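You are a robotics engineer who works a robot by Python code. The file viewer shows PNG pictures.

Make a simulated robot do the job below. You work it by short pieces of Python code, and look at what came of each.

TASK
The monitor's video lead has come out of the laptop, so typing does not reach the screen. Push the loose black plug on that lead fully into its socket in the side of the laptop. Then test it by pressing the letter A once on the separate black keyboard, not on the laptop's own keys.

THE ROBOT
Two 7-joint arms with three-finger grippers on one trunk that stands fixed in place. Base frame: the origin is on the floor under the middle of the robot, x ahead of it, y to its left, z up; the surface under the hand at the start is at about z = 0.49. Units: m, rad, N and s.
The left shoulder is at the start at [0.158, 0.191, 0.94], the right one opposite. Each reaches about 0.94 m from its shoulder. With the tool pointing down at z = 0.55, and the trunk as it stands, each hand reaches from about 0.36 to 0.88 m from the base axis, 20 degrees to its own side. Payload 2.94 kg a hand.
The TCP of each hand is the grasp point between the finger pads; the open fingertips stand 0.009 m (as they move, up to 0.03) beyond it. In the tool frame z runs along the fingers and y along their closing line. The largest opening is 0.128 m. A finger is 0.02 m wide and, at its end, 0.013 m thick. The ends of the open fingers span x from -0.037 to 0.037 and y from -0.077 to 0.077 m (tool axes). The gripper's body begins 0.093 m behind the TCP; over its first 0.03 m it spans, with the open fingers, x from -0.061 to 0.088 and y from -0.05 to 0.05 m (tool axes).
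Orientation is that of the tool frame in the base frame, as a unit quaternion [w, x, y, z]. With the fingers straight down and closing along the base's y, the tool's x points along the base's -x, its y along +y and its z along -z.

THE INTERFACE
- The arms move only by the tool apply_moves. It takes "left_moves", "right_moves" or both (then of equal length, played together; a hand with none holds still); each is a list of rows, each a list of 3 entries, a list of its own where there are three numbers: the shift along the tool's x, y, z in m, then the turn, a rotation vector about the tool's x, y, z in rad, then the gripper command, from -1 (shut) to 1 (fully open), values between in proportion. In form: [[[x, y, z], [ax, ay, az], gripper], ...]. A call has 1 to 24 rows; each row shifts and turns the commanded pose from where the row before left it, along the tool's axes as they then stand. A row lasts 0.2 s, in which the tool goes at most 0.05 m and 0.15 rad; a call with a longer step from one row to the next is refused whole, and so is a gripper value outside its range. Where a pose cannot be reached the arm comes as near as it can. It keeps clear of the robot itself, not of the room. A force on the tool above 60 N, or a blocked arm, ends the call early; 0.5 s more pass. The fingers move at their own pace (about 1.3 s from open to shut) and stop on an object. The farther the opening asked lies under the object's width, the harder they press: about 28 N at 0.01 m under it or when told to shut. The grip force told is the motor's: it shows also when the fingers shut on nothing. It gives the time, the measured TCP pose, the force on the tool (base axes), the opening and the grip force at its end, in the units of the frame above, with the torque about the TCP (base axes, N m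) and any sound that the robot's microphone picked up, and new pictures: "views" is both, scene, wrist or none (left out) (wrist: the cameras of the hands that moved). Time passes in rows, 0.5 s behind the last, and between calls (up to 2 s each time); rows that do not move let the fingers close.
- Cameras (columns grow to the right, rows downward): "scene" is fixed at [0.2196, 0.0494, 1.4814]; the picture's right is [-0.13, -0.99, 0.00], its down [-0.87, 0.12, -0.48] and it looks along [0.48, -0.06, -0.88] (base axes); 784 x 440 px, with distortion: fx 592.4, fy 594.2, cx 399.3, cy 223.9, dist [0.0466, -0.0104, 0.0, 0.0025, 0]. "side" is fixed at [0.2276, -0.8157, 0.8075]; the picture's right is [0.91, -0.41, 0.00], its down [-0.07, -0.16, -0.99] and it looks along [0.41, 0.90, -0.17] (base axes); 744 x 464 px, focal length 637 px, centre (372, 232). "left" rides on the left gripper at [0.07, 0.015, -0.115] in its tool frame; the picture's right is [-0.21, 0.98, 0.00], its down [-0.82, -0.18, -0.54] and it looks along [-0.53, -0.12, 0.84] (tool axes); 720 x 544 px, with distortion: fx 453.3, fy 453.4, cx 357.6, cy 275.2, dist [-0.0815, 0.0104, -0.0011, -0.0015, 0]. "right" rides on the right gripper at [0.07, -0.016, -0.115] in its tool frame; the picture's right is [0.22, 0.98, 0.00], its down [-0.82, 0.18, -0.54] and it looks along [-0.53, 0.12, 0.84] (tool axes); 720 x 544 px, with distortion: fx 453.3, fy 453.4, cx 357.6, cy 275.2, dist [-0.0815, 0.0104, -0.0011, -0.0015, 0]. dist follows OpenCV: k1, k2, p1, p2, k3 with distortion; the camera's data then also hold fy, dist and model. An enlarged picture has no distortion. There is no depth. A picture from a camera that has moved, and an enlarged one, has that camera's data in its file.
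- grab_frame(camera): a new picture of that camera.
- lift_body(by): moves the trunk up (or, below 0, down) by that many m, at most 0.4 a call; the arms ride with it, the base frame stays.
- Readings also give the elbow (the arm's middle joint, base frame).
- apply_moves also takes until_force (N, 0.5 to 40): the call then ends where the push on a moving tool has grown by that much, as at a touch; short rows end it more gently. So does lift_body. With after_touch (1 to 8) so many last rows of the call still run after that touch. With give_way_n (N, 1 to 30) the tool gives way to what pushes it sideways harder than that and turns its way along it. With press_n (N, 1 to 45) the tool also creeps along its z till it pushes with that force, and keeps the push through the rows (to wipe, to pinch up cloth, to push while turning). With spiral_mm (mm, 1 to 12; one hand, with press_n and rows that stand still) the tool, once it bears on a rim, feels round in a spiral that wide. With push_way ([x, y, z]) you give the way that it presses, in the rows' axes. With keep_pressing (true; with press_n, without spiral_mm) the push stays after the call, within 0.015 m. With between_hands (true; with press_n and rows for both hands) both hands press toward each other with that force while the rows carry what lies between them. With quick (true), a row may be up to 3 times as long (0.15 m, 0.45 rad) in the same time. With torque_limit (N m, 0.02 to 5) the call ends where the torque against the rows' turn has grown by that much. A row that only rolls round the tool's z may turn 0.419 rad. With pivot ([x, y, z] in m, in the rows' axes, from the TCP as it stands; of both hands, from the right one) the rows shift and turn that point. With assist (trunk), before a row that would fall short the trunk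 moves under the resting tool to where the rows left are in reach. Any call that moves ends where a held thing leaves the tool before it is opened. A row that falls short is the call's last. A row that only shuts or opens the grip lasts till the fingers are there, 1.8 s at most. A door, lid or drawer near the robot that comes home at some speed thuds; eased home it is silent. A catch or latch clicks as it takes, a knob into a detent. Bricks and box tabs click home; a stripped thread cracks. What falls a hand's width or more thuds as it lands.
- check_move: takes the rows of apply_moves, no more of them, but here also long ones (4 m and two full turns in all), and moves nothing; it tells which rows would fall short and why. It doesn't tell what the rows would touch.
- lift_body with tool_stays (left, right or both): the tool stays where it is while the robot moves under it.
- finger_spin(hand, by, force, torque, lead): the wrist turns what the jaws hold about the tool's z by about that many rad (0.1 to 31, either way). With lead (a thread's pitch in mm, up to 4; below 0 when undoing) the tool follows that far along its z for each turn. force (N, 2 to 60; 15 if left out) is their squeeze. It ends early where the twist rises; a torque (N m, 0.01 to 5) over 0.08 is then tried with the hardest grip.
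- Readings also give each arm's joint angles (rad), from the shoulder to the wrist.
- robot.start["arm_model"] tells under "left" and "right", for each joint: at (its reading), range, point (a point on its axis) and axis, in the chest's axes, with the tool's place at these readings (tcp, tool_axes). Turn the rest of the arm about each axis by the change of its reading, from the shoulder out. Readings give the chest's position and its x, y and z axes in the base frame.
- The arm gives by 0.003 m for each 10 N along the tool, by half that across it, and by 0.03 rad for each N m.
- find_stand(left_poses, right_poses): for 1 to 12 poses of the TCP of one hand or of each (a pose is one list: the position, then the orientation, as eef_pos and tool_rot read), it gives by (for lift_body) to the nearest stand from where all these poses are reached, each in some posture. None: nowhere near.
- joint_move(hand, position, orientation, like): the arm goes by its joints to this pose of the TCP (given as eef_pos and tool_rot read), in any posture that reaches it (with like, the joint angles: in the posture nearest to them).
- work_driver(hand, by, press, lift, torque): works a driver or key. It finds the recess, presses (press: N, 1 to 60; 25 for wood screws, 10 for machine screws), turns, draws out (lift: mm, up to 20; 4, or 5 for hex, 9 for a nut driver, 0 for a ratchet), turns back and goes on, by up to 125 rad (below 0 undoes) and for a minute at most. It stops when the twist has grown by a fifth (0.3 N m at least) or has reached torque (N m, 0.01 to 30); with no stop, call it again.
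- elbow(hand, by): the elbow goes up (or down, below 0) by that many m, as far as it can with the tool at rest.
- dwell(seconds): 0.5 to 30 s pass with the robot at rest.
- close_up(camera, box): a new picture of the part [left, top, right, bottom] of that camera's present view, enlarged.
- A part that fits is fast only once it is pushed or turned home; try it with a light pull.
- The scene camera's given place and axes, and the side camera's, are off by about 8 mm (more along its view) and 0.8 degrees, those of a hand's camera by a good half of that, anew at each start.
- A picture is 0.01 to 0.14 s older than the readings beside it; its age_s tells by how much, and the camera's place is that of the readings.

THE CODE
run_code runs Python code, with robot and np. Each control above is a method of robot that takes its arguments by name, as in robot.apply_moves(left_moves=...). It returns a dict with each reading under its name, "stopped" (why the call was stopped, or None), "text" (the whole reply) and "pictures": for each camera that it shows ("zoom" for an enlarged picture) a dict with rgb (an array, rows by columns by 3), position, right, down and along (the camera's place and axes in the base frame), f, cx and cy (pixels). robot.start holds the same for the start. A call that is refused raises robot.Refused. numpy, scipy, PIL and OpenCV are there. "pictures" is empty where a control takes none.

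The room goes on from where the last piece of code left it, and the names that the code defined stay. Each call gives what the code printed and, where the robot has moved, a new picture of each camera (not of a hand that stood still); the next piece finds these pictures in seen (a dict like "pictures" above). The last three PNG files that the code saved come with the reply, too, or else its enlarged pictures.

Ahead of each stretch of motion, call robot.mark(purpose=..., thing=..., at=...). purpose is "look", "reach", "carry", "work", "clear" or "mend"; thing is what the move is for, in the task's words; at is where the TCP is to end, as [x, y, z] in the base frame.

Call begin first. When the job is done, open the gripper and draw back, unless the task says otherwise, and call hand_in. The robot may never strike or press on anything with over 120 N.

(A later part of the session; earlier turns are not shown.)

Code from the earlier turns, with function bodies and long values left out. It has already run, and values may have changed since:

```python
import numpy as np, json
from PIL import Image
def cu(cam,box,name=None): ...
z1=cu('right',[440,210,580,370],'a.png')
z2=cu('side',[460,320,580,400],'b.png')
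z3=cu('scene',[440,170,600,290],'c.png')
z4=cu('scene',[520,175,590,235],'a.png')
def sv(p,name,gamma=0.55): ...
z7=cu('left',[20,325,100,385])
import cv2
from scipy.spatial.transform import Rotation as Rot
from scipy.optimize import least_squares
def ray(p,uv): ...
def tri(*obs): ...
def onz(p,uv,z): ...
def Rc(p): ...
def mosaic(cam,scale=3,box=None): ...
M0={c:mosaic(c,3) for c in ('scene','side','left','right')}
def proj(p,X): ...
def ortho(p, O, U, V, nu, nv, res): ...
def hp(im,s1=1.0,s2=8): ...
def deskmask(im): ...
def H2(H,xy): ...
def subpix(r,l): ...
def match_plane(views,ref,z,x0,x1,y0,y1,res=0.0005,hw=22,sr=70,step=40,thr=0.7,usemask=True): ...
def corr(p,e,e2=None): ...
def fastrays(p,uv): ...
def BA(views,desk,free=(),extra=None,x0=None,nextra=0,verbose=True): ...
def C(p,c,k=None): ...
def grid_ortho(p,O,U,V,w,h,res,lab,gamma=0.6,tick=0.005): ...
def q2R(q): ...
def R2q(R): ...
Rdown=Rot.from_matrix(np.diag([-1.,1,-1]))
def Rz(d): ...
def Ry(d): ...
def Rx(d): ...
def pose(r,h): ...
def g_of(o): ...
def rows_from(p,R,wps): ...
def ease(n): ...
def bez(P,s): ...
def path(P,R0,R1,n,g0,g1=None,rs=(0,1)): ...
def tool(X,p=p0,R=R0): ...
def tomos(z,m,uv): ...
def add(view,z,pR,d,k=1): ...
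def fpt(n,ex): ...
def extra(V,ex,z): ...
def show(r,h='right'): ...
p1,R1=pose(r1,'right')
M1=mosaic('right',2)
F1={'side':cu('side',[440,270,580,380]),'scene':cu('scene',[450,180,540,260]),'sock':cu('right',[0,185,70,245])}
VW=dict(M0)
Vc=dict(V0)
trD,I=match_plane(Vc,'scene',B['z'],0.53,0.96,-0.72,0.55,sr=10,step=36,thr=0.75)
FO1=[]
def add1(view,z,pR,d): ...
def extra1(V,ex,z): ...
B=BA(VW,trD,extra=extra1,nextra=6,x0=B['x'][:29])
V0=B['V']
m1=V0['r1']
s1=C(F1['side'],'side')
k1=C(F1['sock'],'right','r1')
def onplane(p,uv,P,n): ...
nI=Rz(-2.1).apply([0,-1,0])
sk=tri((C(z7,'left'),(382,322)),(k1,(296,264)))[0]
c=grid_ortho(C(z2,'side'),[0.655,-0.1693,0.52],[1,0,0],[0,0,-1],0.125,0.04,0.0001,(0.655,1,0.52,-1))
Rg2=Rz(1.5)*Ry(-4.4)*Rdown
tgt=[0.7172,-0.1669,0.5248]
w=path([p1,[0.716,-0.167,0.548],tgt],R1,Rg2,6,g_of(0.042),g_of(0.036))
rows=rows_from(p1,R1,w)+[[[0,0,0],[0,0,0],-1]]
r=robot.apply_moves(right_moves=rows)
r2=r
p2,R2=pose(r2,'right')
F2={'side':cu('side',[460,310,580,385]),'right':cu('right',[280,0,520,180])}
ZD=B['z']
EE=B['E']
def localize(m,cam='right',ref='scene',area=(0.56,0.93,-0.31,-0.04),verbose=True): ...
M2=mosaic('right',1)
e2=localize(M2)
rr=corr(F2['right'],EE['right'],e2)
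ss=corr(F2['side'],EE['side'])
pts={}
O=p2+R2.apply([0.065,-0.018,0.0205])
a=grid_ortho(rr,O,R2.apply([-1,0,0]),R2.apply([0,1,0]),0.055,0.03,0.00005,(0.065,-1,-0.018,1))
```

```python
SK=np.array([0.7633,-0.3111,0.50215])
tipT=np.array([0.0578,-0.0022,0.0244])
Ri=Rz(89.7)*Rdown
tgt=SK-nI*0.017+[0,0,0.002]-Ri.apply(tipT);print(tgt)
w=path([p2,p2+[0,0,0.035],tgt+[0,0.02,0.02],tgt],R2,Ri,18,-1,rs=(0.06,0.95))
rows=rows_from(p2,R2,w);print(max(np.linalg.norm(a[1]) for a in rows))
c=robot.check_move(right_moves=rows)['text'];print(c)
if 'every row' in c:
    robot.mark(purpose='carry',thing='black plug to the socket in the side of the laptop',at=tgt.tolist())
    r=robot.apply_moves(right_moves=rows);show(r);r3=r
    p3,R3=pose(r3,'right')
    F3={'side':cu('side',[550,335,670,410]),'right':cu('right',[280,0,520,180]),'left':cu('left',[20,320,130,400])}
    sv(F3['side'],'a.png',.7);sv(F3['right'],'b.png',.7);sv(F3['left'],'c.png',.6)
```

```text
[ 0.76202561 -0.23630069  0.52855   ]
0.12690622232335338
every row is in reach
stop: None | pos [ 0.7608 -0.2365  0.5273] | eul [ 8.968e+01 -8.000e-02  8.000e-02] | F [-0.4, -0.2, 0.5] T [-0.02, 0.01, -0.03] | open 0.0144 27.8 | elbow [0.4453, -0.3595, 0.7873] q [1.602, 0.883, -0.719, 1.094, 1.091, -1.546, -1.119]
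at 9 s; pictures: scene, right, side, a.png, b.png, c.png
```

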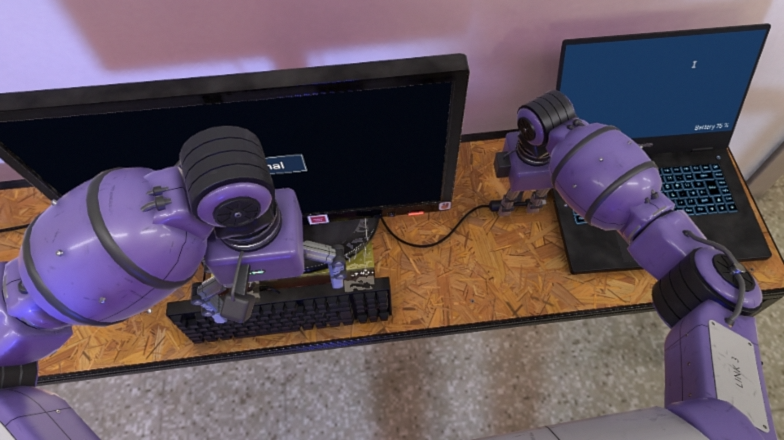

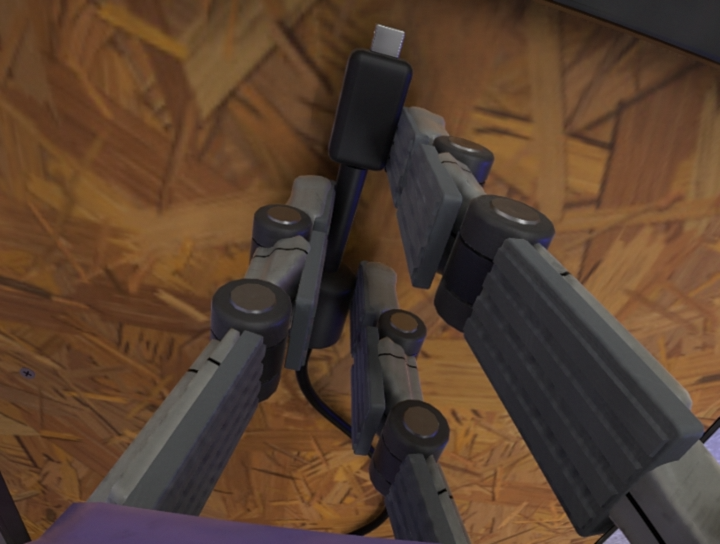

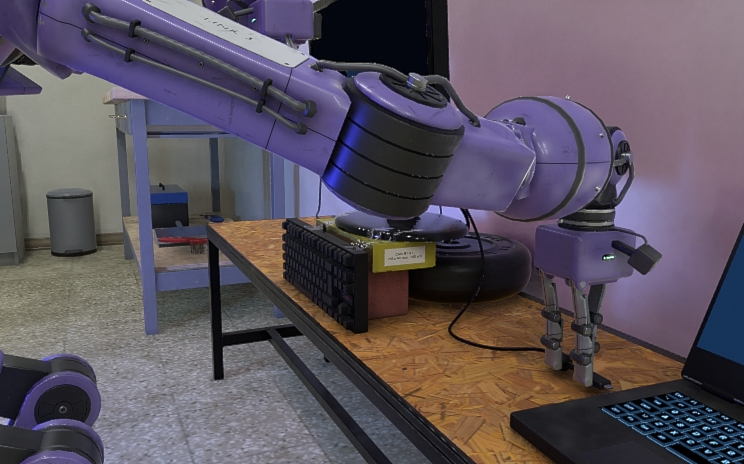

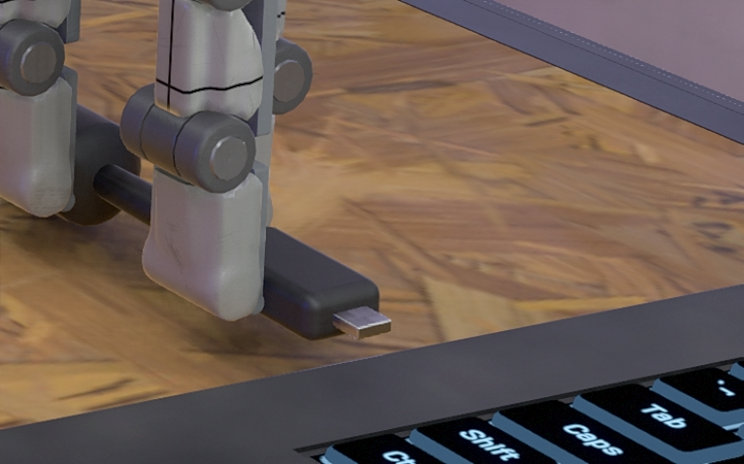

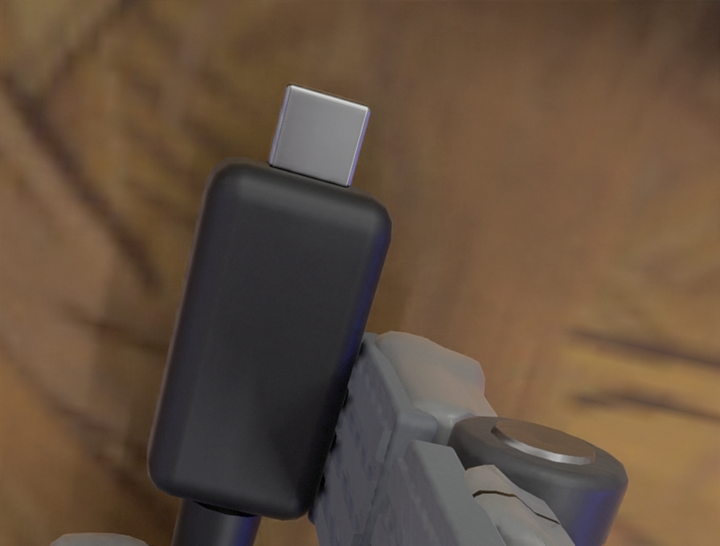

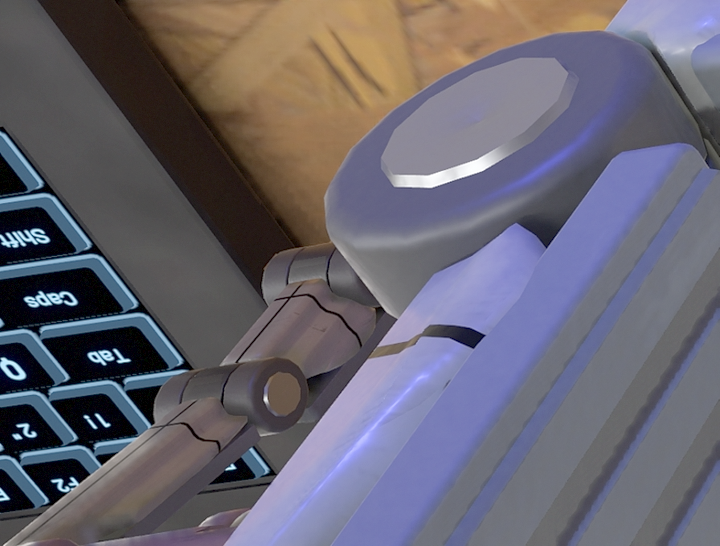

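```python
M3=mosaic('right',2);e3=localize(M3)
rr=corr(F3['right'],EE['right'],e3);ss=corr(F3['side'],EE['side'])
def crop(p,u,v,h,s,name,g=.7):
    a=np.asarray(p['rgb'])[v-h:v+h,u-h:u+h].astype(np.uint8)
    a=cv2.resize(a,None,fx=s,fy=s,interpolation=cv2.INTER_CUBIC)
    Image.fromarray((255*(a/255.)**g).astype(np.uint8)).save(name)
crop(F3['side'],360,320,40,10,'a.png')
for n,a,b in [('front -y',(287,85),(391,320)),('front +y',(370,107),(358,329)),('rear -y',(269,163),(365,306)),('rear +y',(350,186),(333,315))]:
    X,e=tri((rr,a),(ss,b));pts[n]=X;print(n,X,e,tool(X,p3,R3))
# full refit with all views
VW['r2']=M2;VW['r3']=M3
Vc=dict(V0);Vc['r2']=corr(M2,EE['right'],e2);Vc['r3']=corr(M3,EE['right'],e3)
trD,I=match_plane(Vc,'scene',ZD,0.53,0.96,-0.72,0.55,sr=6,step=30,thr=0.8)
print({k:sum(k in t['ob'] for t in trD) for k in Vc})
B=BA(VW,trD,extra=extra1,nextra=6,x0=B['x']);V0=B['V'];EE=B['E'];ZD=B['z']
print({k:(v*1000).round(1) for k,v in B['E2'].items()})
rr=C(F3['right'],'right','r3');ss=C(F3['side'],'side');k1=C(F1['sock'],'right','r1')
for n,a,b in [('front -y',(287,85),(391,320)),('front +y',(370,107),(358,329)),('rear -y',(269,163),(365,306)),('rear +y',(350,186),(333,315))]:
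    X,e=tri((rr,a),(ss,b));pts[n]=X;print(n,X,e,tool(X,p3,R3))
print('sock',tri((C(z4,'scene'),(384,193)),(C(z7,'left'),(382,322)),(k1,(296,264))),tri((C(z7,'left'),(382,322)),(k1,(296,264))))
U=Rz(-2.1).apply([-1,0,0])
ims=[grid_ortho(v,SK-U*0.01+[0,0,0.015],U,[0,0,-1],0.02,0.03,0.00005,(-0.01,1,0.015,-1),tick=.0025) for v in (k1,C(z7,'left'),C(z4,'scene'))]
Image.fromarray(np.hstack(ims)).save('b.png')
```

```text
localize n 118 [ 0.09 -1.76  1.04  1.09  2.22  0.38] med px 0.17053304272440073
front -y [ 0.7659 -0.2943  0.5055] [0.0001, 0.0001] [57.8 -5.5 21.7]
front +y [ 0.7581 -0.2941  0.505 ] [0.0001, 0.0001] [57.6  2.3 22.2]
rear -y [ 0.766  -0.2878  0.5056] [0.0, 0.0] [51.3 -5.5 21.6]
rear +y [ 0.7582 -0.2875  0.5051] [0.0001, 0.0001] [51.   2.3 22.1]
{'scene': 491, 'side': 372, 'left': 217, 'right': 366, 'r1': 97, 'r2': 99, 'r3': 83}
scene [  2.9   1.1 -13.6  -1.8 -13.8  -7.6] +- [0.4 0.4 0.5 0.3 0.4 0.4]
side [  1.5  -6.9   2.4 -10.1  -9.   -5.9] +- [0.3 0.3 0.3 0.2 0.4 0.2]
left [-2.8 -1.8 -6.3  1.8 -0.5 -1.4] +- [0.3 0.4 0.4 0.9 0.9 0.9]
right [ 1.6  5.4  7.9 -3.7  2.3 -0. ] +- [0.2 0.2 0.3 0.5 0.6 0.5]
z 0.4911 +- 0.0003 med res mm 0.022522614196482382 n 491
{'left': array([-0. , -0. , -0. ,  0.1, -0. , -0. ]), 'right': array([ 0.2,  0.6, -0.1, -0.6,  0.1, -0.1]), 'r1': array([-0.2,  0.1, -0.8, -0.7, -0.2,  0.1]), 'r2': array([-0.2, -0.1,  0.5, -0.3, -0.7,  0.1]), 'r3': array([ 0.2, -0.6,  0.4,  1.6,  0.9, -0.1])}
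front -y [ 0.7656 -0.2939  0.5058] [0.0001, 0.0001] [57.4 -5.2 21.4]
front +y [ 0.7578 -0.2937  0.5054] [0.0001, 0.0001] [57.2  2.6 21.8]
rear -y [ 0.7657 -0.2873  0.5059] [0.0, 0.0] [50.8 -5.2 21.3]
rear +y [ 0.7579 -0.2871  0.5054] [0.0001, 0.0001] [50.6  2.6 21.8]
sock (array([ 0.7627, -0.3102,  0.5029]), [0.0002, 0.0002, 0.0001]) (array([ 0.7627, -0.3101,  0.503 ]), [0.0001, 0.0001])
at 9 s; pictures: a.png, b.png
```

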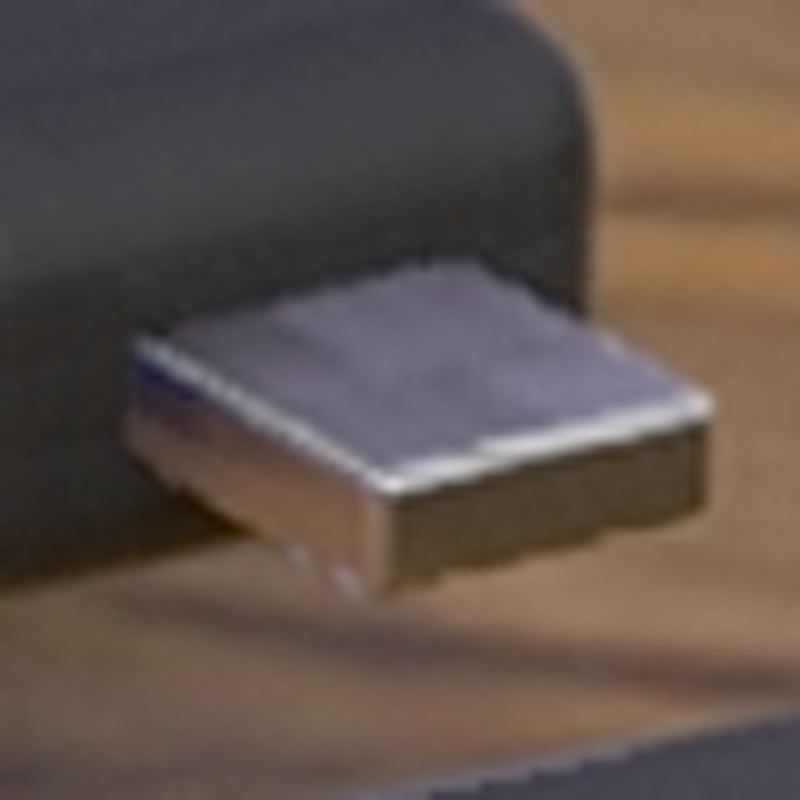

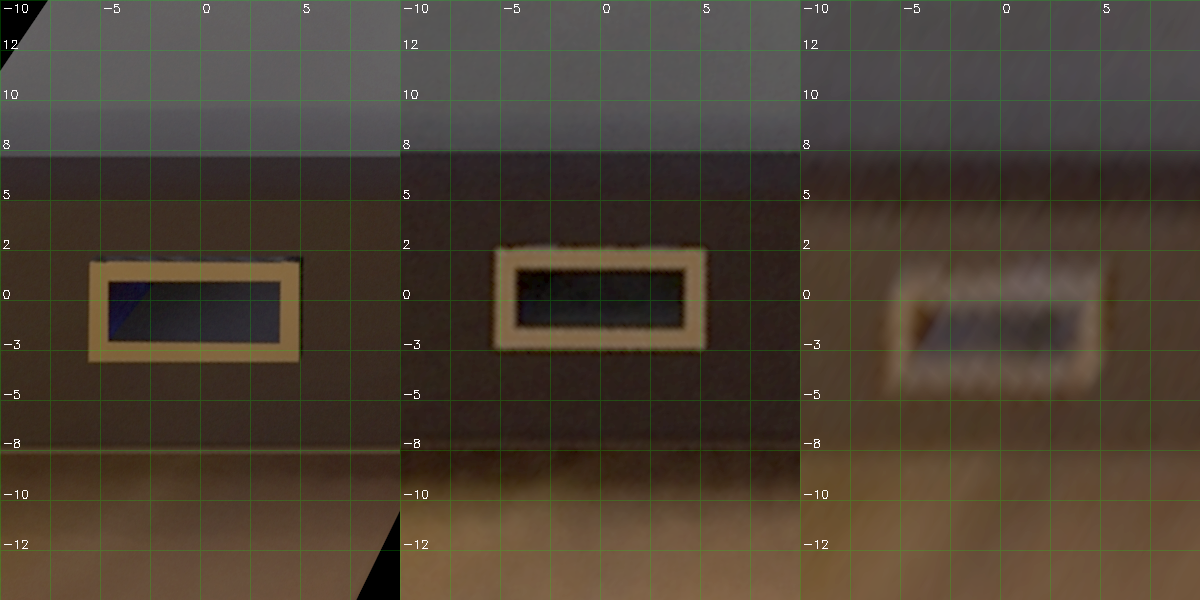

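```python
SK=np.array([0.7627,-0.3101,0.5030])
tipF=(pts['front -y']+pts['front +y'])/2-[0,0,0.0012]
acc=[];U=Rz(-2.1).apply([1,0,0])
for bx in ([580,365,640,405],[585,370,635,402],[570,360,650,410]):
    zz=C(cu('side',bx),'side');print(zz['f'])
    acc.append(grid_ortho(zz,tipF-U*0.02+[0,0,0.015],U,[0,0,-1],0.035,0.025,0.00003,(-0.02,1,0.015,-1),tick=.0025,gamma=.5).astype(float))
Image.fromarray(np.mean(acc,0).astype(np.uint8)).save('a.png')
zt=cu('right',[330,5,450,95]);sv(zt,'b.png',.6)
```

```text
7394.0
9242.5
5915.2
at 9 s; pictures: a.png, b.png
```

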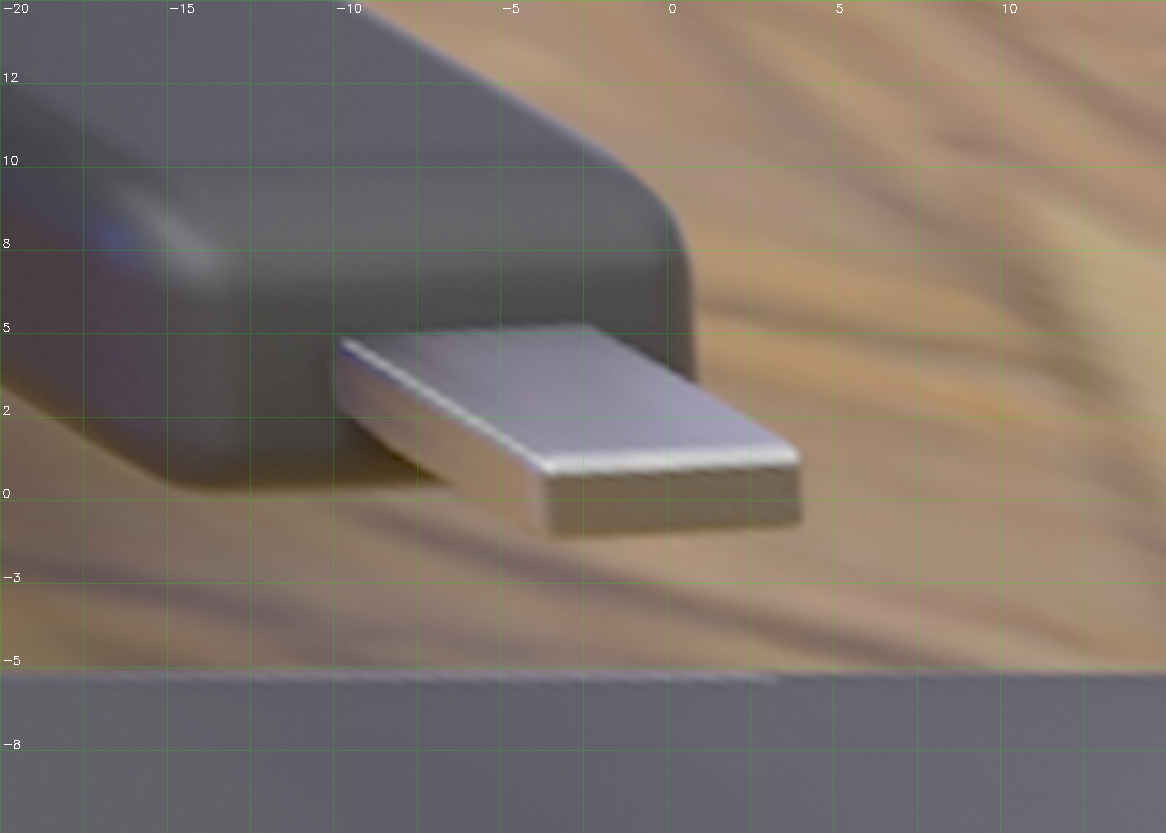

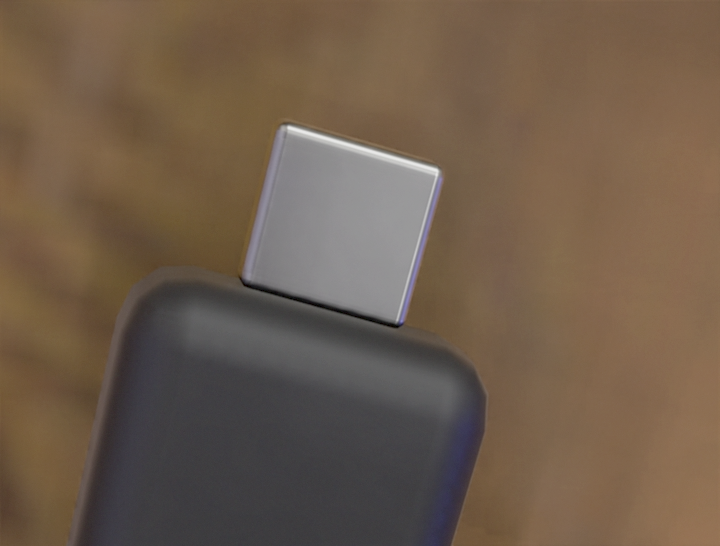

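```python
tipF=(pts['front -y']+pts['front +y'])/2-[0,0,0.00105]+[0.0001,0,0]
Rp=Rot.from_rotvec(nI*np.radians(2.6))*Rz(-92.1)   # plug frame: x forward, y to base +x, z up
print(Rp.as_matrix().round(3))
def box_edges(x0,x1,hy,hz):
    P=np.array([[x,y,z] for x in(x0,x1) for y in(-hy,hy) for z in(-hz,hz)])
    return [(P[i],P[j]) for i in range(8) for j in range(i) if bin(i^j).count('1')==1]
def circ(x,r):
    a=np.linspace(0,2*np.pi,33);P=np.c_[np.full(33,x),r*np.cos(a),r*np.sin(a)];return list(zip(P,P[1:]))
PLUG=box_edges(-0.0072,0,.0039,.0012)+circ(-0.0795,.011)+circ(-0.0795,.0035)+circ(-0.107,.011)+box_edges(-0.0385,-0.0072,.0088,.005)
def overlay(v,P,R,edges,name=None,g=.6):
    im=np.ascontiguousarray((255*(np.asarray(v['rgb'])/255.)**g).astype(np.uint8))
    for a,b in edges:
        u=proj(v,P+R.apply([a,b]))*16
        cv2.line(im,tuple(int(t) for t in u[0]),tuple(int(t) for t in u[1]),(0,255,0),1,cv2.LINE_AA,4)
    if name: Image.fromarray(im).save(name)
    return im
overlay(ss,tipF,Rp,PLUG,'a.png');overlay(rr,tipF,Rp,PLUG,'b.png')
tipC=Rc(rr).T@(tipF-rr['position']);RpC=Rot.from_matrix(Rc(rr)).inv()*Rp
r2v=C(F2['right'],'right','r2');s2v=C(F2['side'],'side')
X2=(tri((r2v,(288,85)),(s2v,(116,372)))[0]+tri((r2v,(369,106)),(s2v,(97,358)))[0])/2-[0,0,.00105]
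print(tipC,Rc(r2v).T@(X2-r2v['position']))
print('offset along,lat,up mm',1000*(tipF-SK)@nI,1000*(tipF-SK)@U,1000*(tipF-SK)[2])
```

```text
[[-0.037  0.998 -0.045]
 [-0.999 -0.037  0.002]
 [ 0.     0.045  0.999]]
[ 0.00859892 -0.0657983   0.11749359] [ 0.00881194 -0.06592205  0.11771577]
offset along,lat,up mm -16.25607348075618 -1.4966880063176693 1.5500000000000513
at 9 s; pictures: a.png, b.png
```

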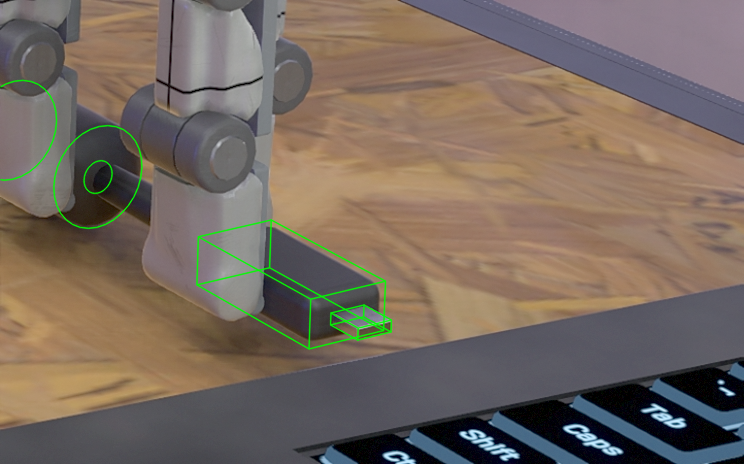

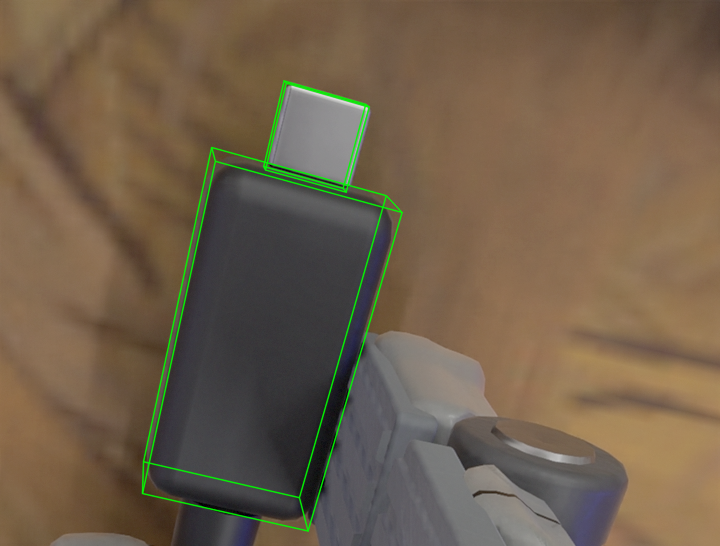

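```python
def rel_rows(r,h,tip,dtip,dR,n,g=-1):
    p,R=pose(r,h);t=R.inv().apply(np.array(tip)-p);w=[]
    for s in ease(n):
        Rs=Rot.from_rotvec(dR.as_rotvec()*s)*R
        w.append((np.array(tip)+np.array(dtip)*s-Rs.apply(t),Rs,g))
    return rows_from(p,R,w),w[-1][0]
rows,end=rel_rows(r3,'right',p3+R3.apply([.0575,-.0015,.0235]),nI*0.0142+U*0.00165+[0,0,-0.0015],Rot.from_rotvec(-nI*np.radians(2.6)),5)
robot.mark(purpose='carry',thing='black plug to the socket in the side of the laptop',at=end.tolist())
r=robot.apply_moves(right_moves=rows);show(r);r4=r
tipC=Rc(rr).T@(tipF-U*0.00015-rr['position'])
def measure():
    m=mosaic('right',2);e=localize(m)
    zr=corr(cu('right',[280,0,520,180]),EE['right'],e);zs=corr(cu('side',[550,335,670,410]),EE['side'])
    T=zr['position']+Rc(zr)@tipC;Rq=Rot.from_matrix(Rc(zr))*RpC
    print('tip offset along,lat,up mm',np.round([1000*(T-SK)@nI,1000*(T-SK)@U,1000*(T-SK)[2]],2),'ypr',(Rz(-92.1).inv()*Rq).as_euler('ZYX',degrees=True).round(2))
    a=overlay(zs,T,Rq,PLUG);b=overlay(zr,T,Rq,PLUG)
    Image.fromarray(a).save('a.png');Image.fromarray(b).save('b.png')
    return T,Rq,zr,zs
T4,Rq4,zr4,zs4=measure()
```

```text
stop: None | pos [ 0.7641 -0.2539  0.5269] | eul [89.84  0.    2.43] | F [1.0, -0.6, -0.7] T [0.05, 0.01, 0.03] | open 0.0144 27.2 | elbow [0.4507, -0.3508, 0.7959] q [1.627, 0.873, -0.724, 1.007, 1.107, -1.566, -1.187]
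localize n 123 [-0.49  0.59 -0.68 -1.78  1.05 -0.51] med px 0.12282963254369861
tip offset along,lat,up mm [-1.04  0.35 -0.34] ypr [ 0.3  -0.15  0.22]
at 10 s; pictures: scene, right, side, a.png, b.png
```

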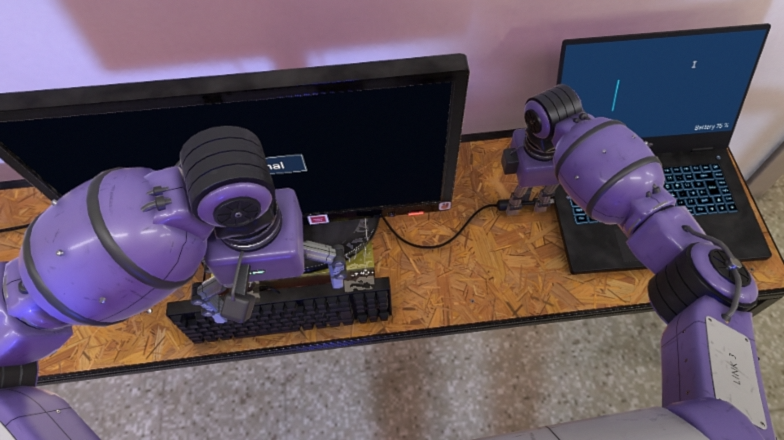

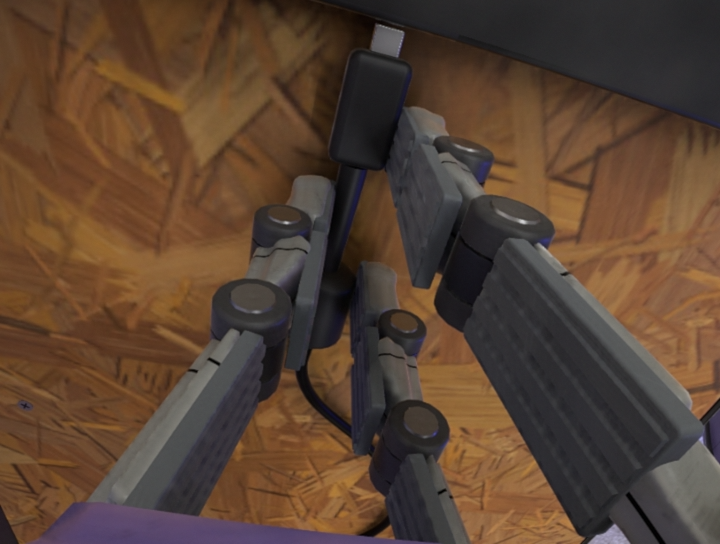

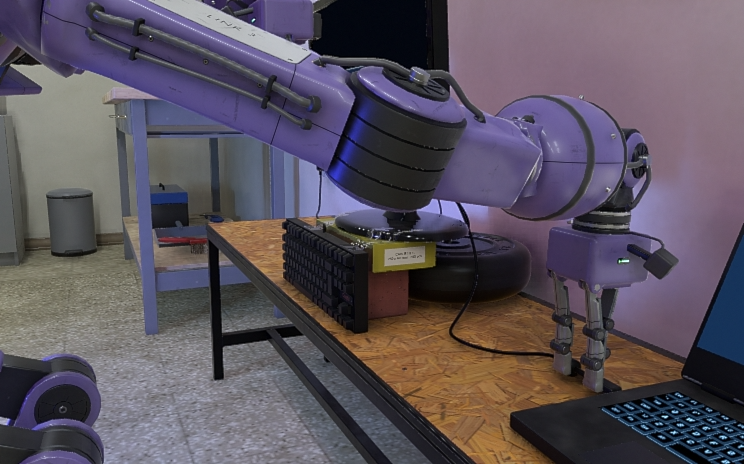

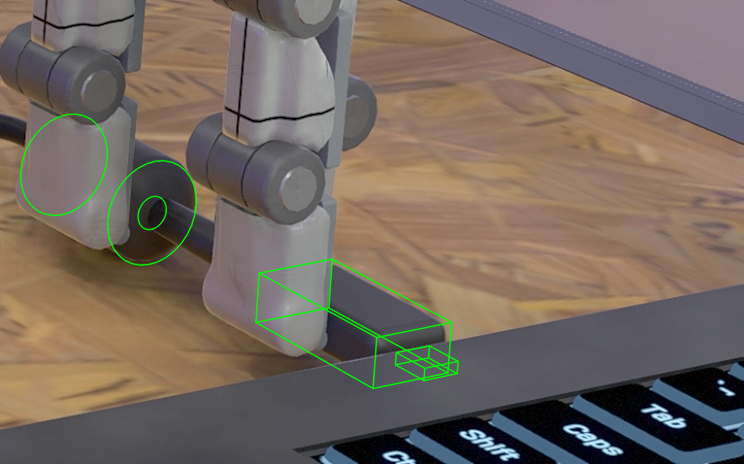

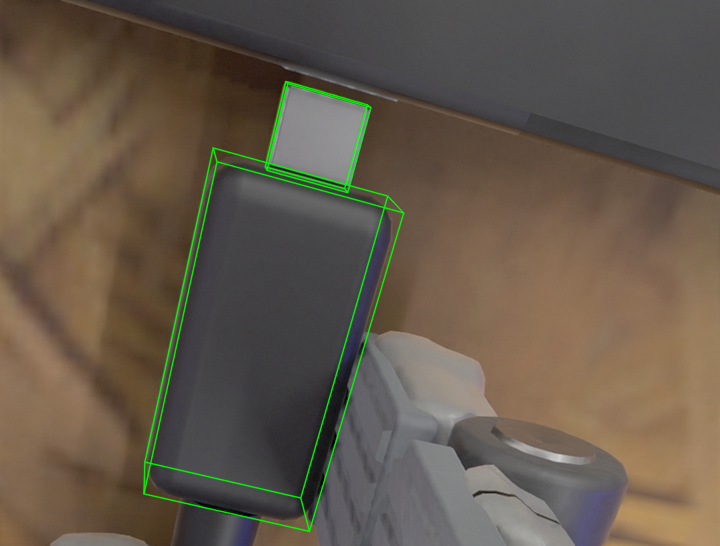

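```python
p4,R4=pose(r4,'right')
def step(d,R,g=-1): return [R.inv().apply(np.array(d,float)).tolist(),[0,0,0],g]
rows=[step(-U*0.0005+[0,0,0.0003]+nI*0.0003,R4)]+[step(nI*0.001,R4)]*9
robot.mark(purpose='work',thing='black plug into its socket in the laptop',at=(p4+nI*0.0085).tolist())
r=robot.apply_moves(right_moves=rows,until_force=10);show(r);r5=r
print([l for l in r['text'].split('\n') if not l.startswith(('left','right_','chest'))])
T5,Rq5,zr5,zs5=measure()
```

```text
stop: stopped in row 10 (right hand): the force on the tool changed by as much as was asked; the commanded pose now lies on the row's line, as far along as the tool got | pos [ 0.7637 -0.2532  0.5263] | eul [90.32 -0.25  2.35] | F [0.1, 1.8, 0.0] T [0.08, 0.0, 0.0] | open 0.0144 27.6 | elbow [0.451, -0.3519, 0.7915] q [1.621, 0.878, -0.719, 1.012, 1.11, -1.564, -1.199]
['clock: 12.8', "right joints allow a turn about the tool's z of: [5.061, -1.745]", 'trunk travel left (down, up): [-0.154, 0.393]', "stopped in row 10 (right hand): the force on the tool changed by as much as was asked; the commanded pose now lies on the row's line, as far along as the tool got"]
localize n 124 [ 0.3  -0.07  0.11  0.77  0.61 -0.56] med px 0.13258367483831535
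tip offset along,lat,up mm [ 0.09  0.52 -0.27] ypr [0.78 0.11 0.31]
at 13 s; pictures: scene, side, a.png, b.png
```

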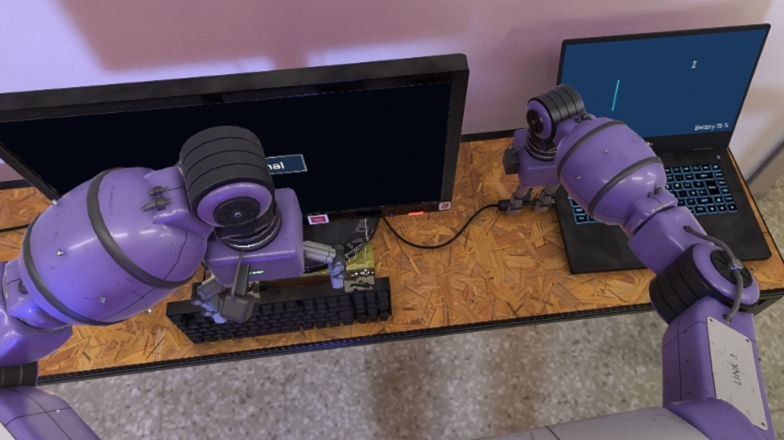

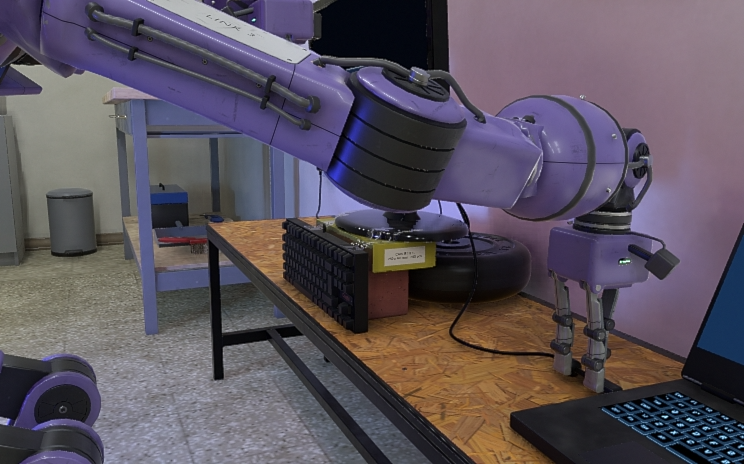

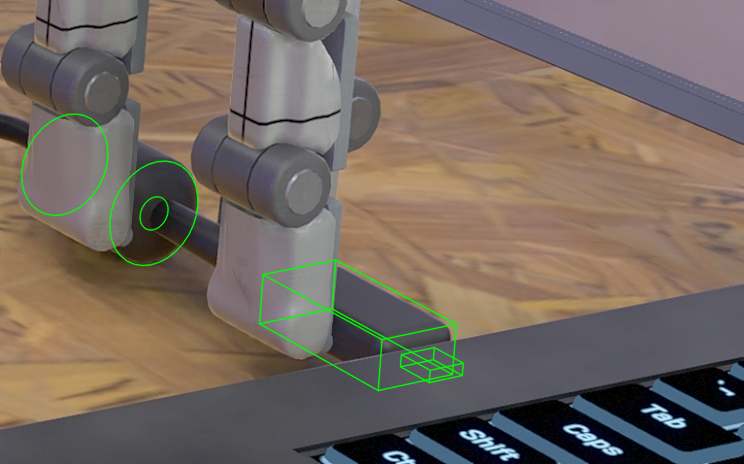

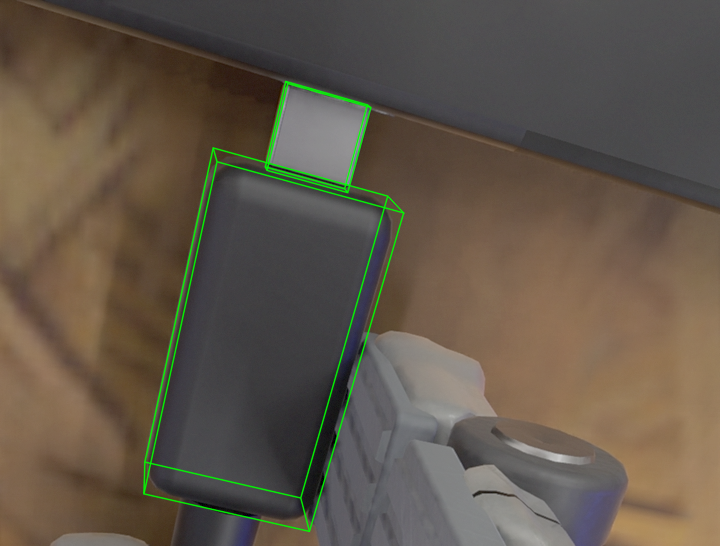

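```python
p5,R5=pose(r5,'right')
rows=[step(-nI*0.0005-U*0.0002+[0,0,0.0001],R5),step(-U*0.0003+[0,0,0.0002],R5)]
robot.mark(purpose='work',thing='black plug into its socket in the laptop',at=(p5-nI*0.0005-U*0.0005).tolist())
r=robot.apply_moves(right_moves=rows);show(r);r6=r
T6,Rq6,zr6,zs6=measure()
```

```text
stop: None | pos [ 0.7635 -0.2529  0.526 ] | eul [89.84  0.17  2.27] | F [1.2, 1.0, -1.8] T [0.09, -0.05, 0.09] | open 0.0144 27.8 | elbow [0.4508, -0.3519, 0.7918] q [1.621, 0.876, -0.721, 1.016, 1.105, -1.566, -1.187]
localize n 124 [-0.35  0.04 -0.88 -1.05  0.44  1.17] med px 0.13433608781446083
tip offset along,lat,up mm [-0.04 -0.08 -0.22] ypr [ 0.38 -0.22  0.34]
at 13 s; pictures: scene, side, a.png, b.png
```

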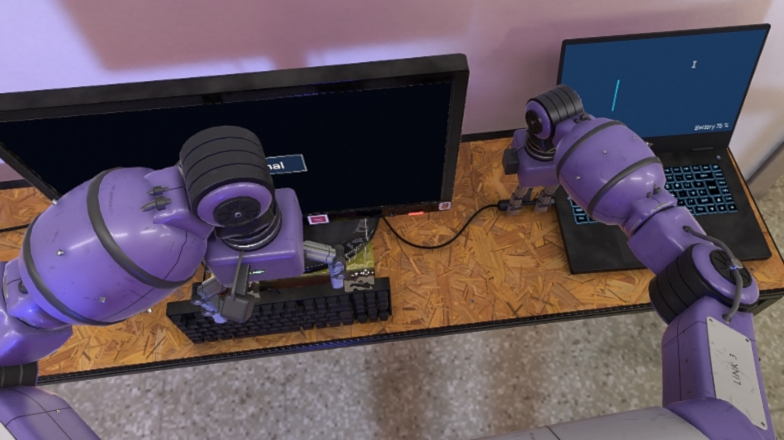

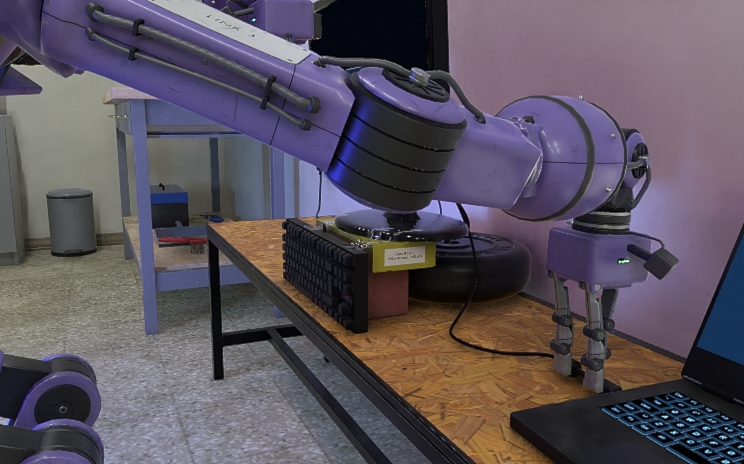

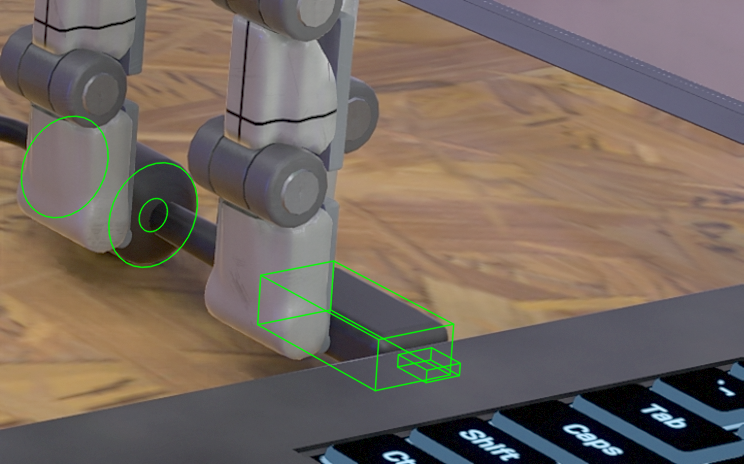

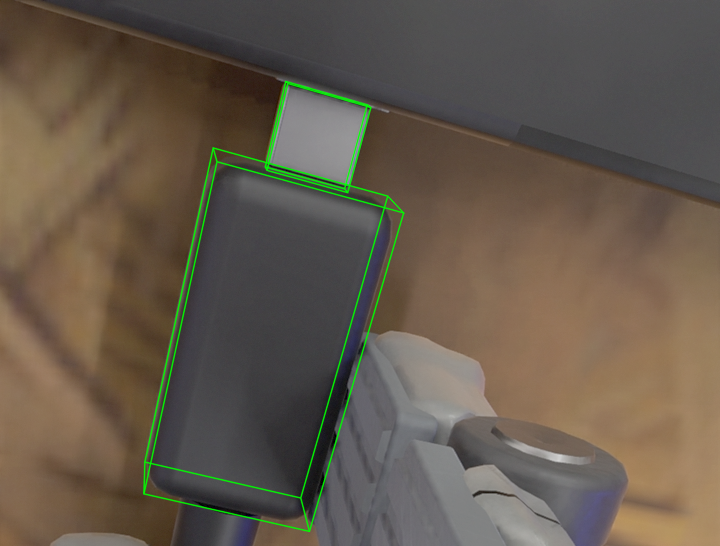

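```python
p6,R6=pose(r6,'right')
robot.mark(purpose='work',thing='black plug into its socket in the laptop',at=(p6+nI*0.007).tolist())
r=robot.apply_moves(right_moves=[[[0,0,0],[0,0,0],-1]]*6,press_n=12,spiral_mm=1.5,push_way=R6.inv().apply(nI).tolist());show(r);r7=r
def rest(r): print([l for l in r['text'].split('\n') if not l.startswith(('left_','right_','chest','trunk'))])
rest(r)
T7,Rq7,zr7,zs7=measure()
```

```text
stop: None | pos [ 0.7622 -0.2574  0.5283] | eul [90.05 -0.89  4.13] | F [3.4, 7.5, -2.9] T [0.25, -0.08, 0.17] | open 0.0144 27.9 | elbow [0.4564, -0.3475, 0.7964] q [1.634, 0.857, -0.693, 0.955, 1.107, -1.593, -1.237]
['clock: 30.5', "right joints allow a turn about the tool's z of: [5.061, -1.745]", 'the right tool went since the first touch: [0.0003, -0.0028, 0.0002]']
localize n 130 [-0.63 -0.72  0.11  0.56  0.21  0.28] med px 0.12944347770081777
tip offset along,lat,up mm [ 3.59 -0.81 -0.66] ypr [ 0.54  0.72 -1.67]
at 31 s; pictures: scene, right, side, a.png, b.png
```

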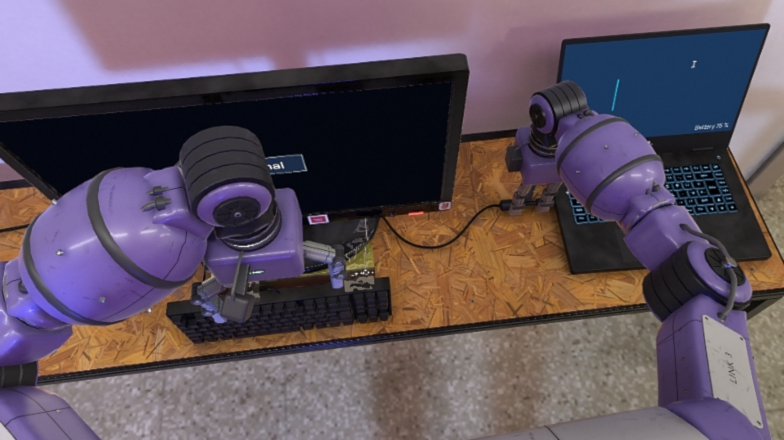

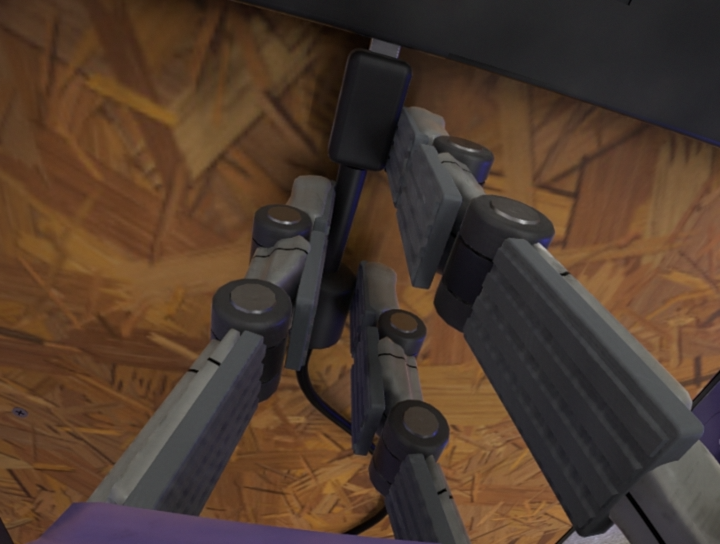

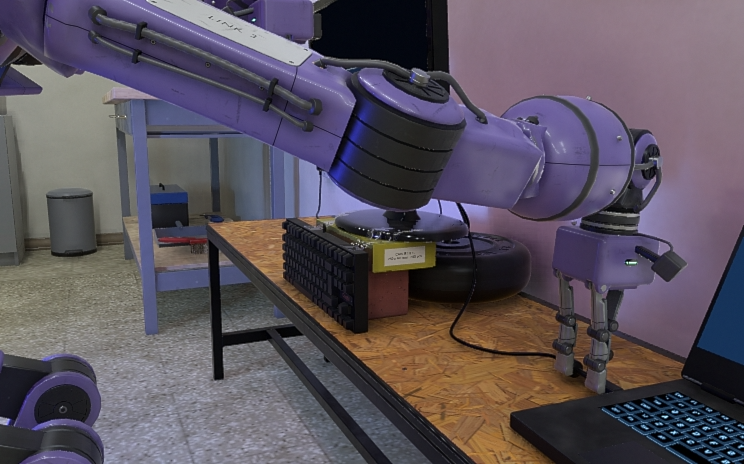

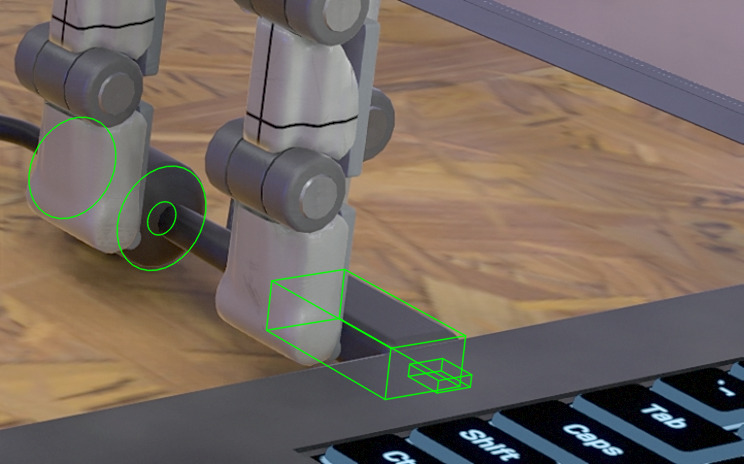

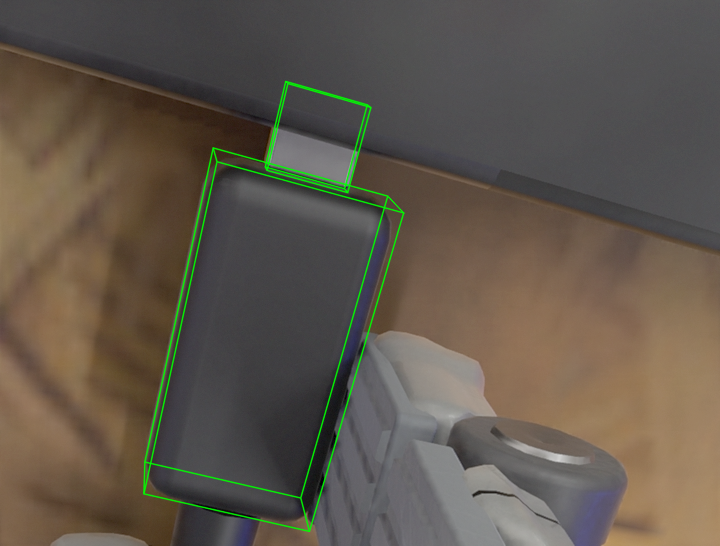

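```python
def lapshift(a,b):
    A=hp(np.asarray(a['rgb']).astype(np.uint8));Bq=hp(np.asarray(b['rgb']).astype(np.uint8))
    rr_=cv2.matchTemplate(Bq[340:464,480:744],A[385:440,600:690],cv2.TM_CCOEFF_NORMED);_,mx,_,l=cv2.minMaxLoc(rr_);s=subpix(rr_,l) or l
    return round(s[0]+480-600,2),round(s[1]+340-385,2),round(mx,2)
print('laptop shift px',lapshift(zs4,zs7))
p7,R7=pose(r7,'right')
dR=Rot.from_rotvec((Rz(-92.1)*Rq7.inv()).as_rotvec()*0.8)
rows,end=rel_rows(r7,'right',T7-nI*0.002,U*0.0008+nI*0.0015+[0,0,-0.0002],dR,3)
Rn=dR*R7
rows+=[step(nI*0.0007,Rn)]*8
robot.mark(purpose='work',thing='black plug fully into its socket in the laptop',at=(end+nI*0.002).tolist())
r=robot.apply_moves(right_moves=rows,until_force=12);show(r);r8=r;rest(r)
T8,Rq8,zr8,zs8=measure();print('laptop shift px',lapshift(zs4,zs8))
```

```text
laptop shift px (np.float32(0.07), np.float32(0.06), 1.0)
stop: None | pos [ 0.7628 -0.2604  0.5273] | eul [89.83 -0.4   2.51] | F [0.1, 14.7, -2.7] T [0.48, 0.03, -0.08] | open 0.0144 27.9 | elbow [0.4503, -0.3575, 0.7883] q [1.607, 0.878, -0.686, 1.007, 1.096, -1.573, -1.211]
['clock: 32.9', "right joints allow a turn about the tool's z of: [5.061, -1.745]", 'heard: snap']
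localize n 125 [-1.46 -0.44  0.95 -0.42 -0.24 -1.32] med px 0.1371309310301001
tip offset along,lat,up mm [ 7.13 -0.28 -0.68] ypr [0.34 0.32 0.26]
laptop shift px (np.float32(0.09), np.float32(0.07), 1.0)
at 33 s; pictures: scene, right, side, a.png, b.png
```

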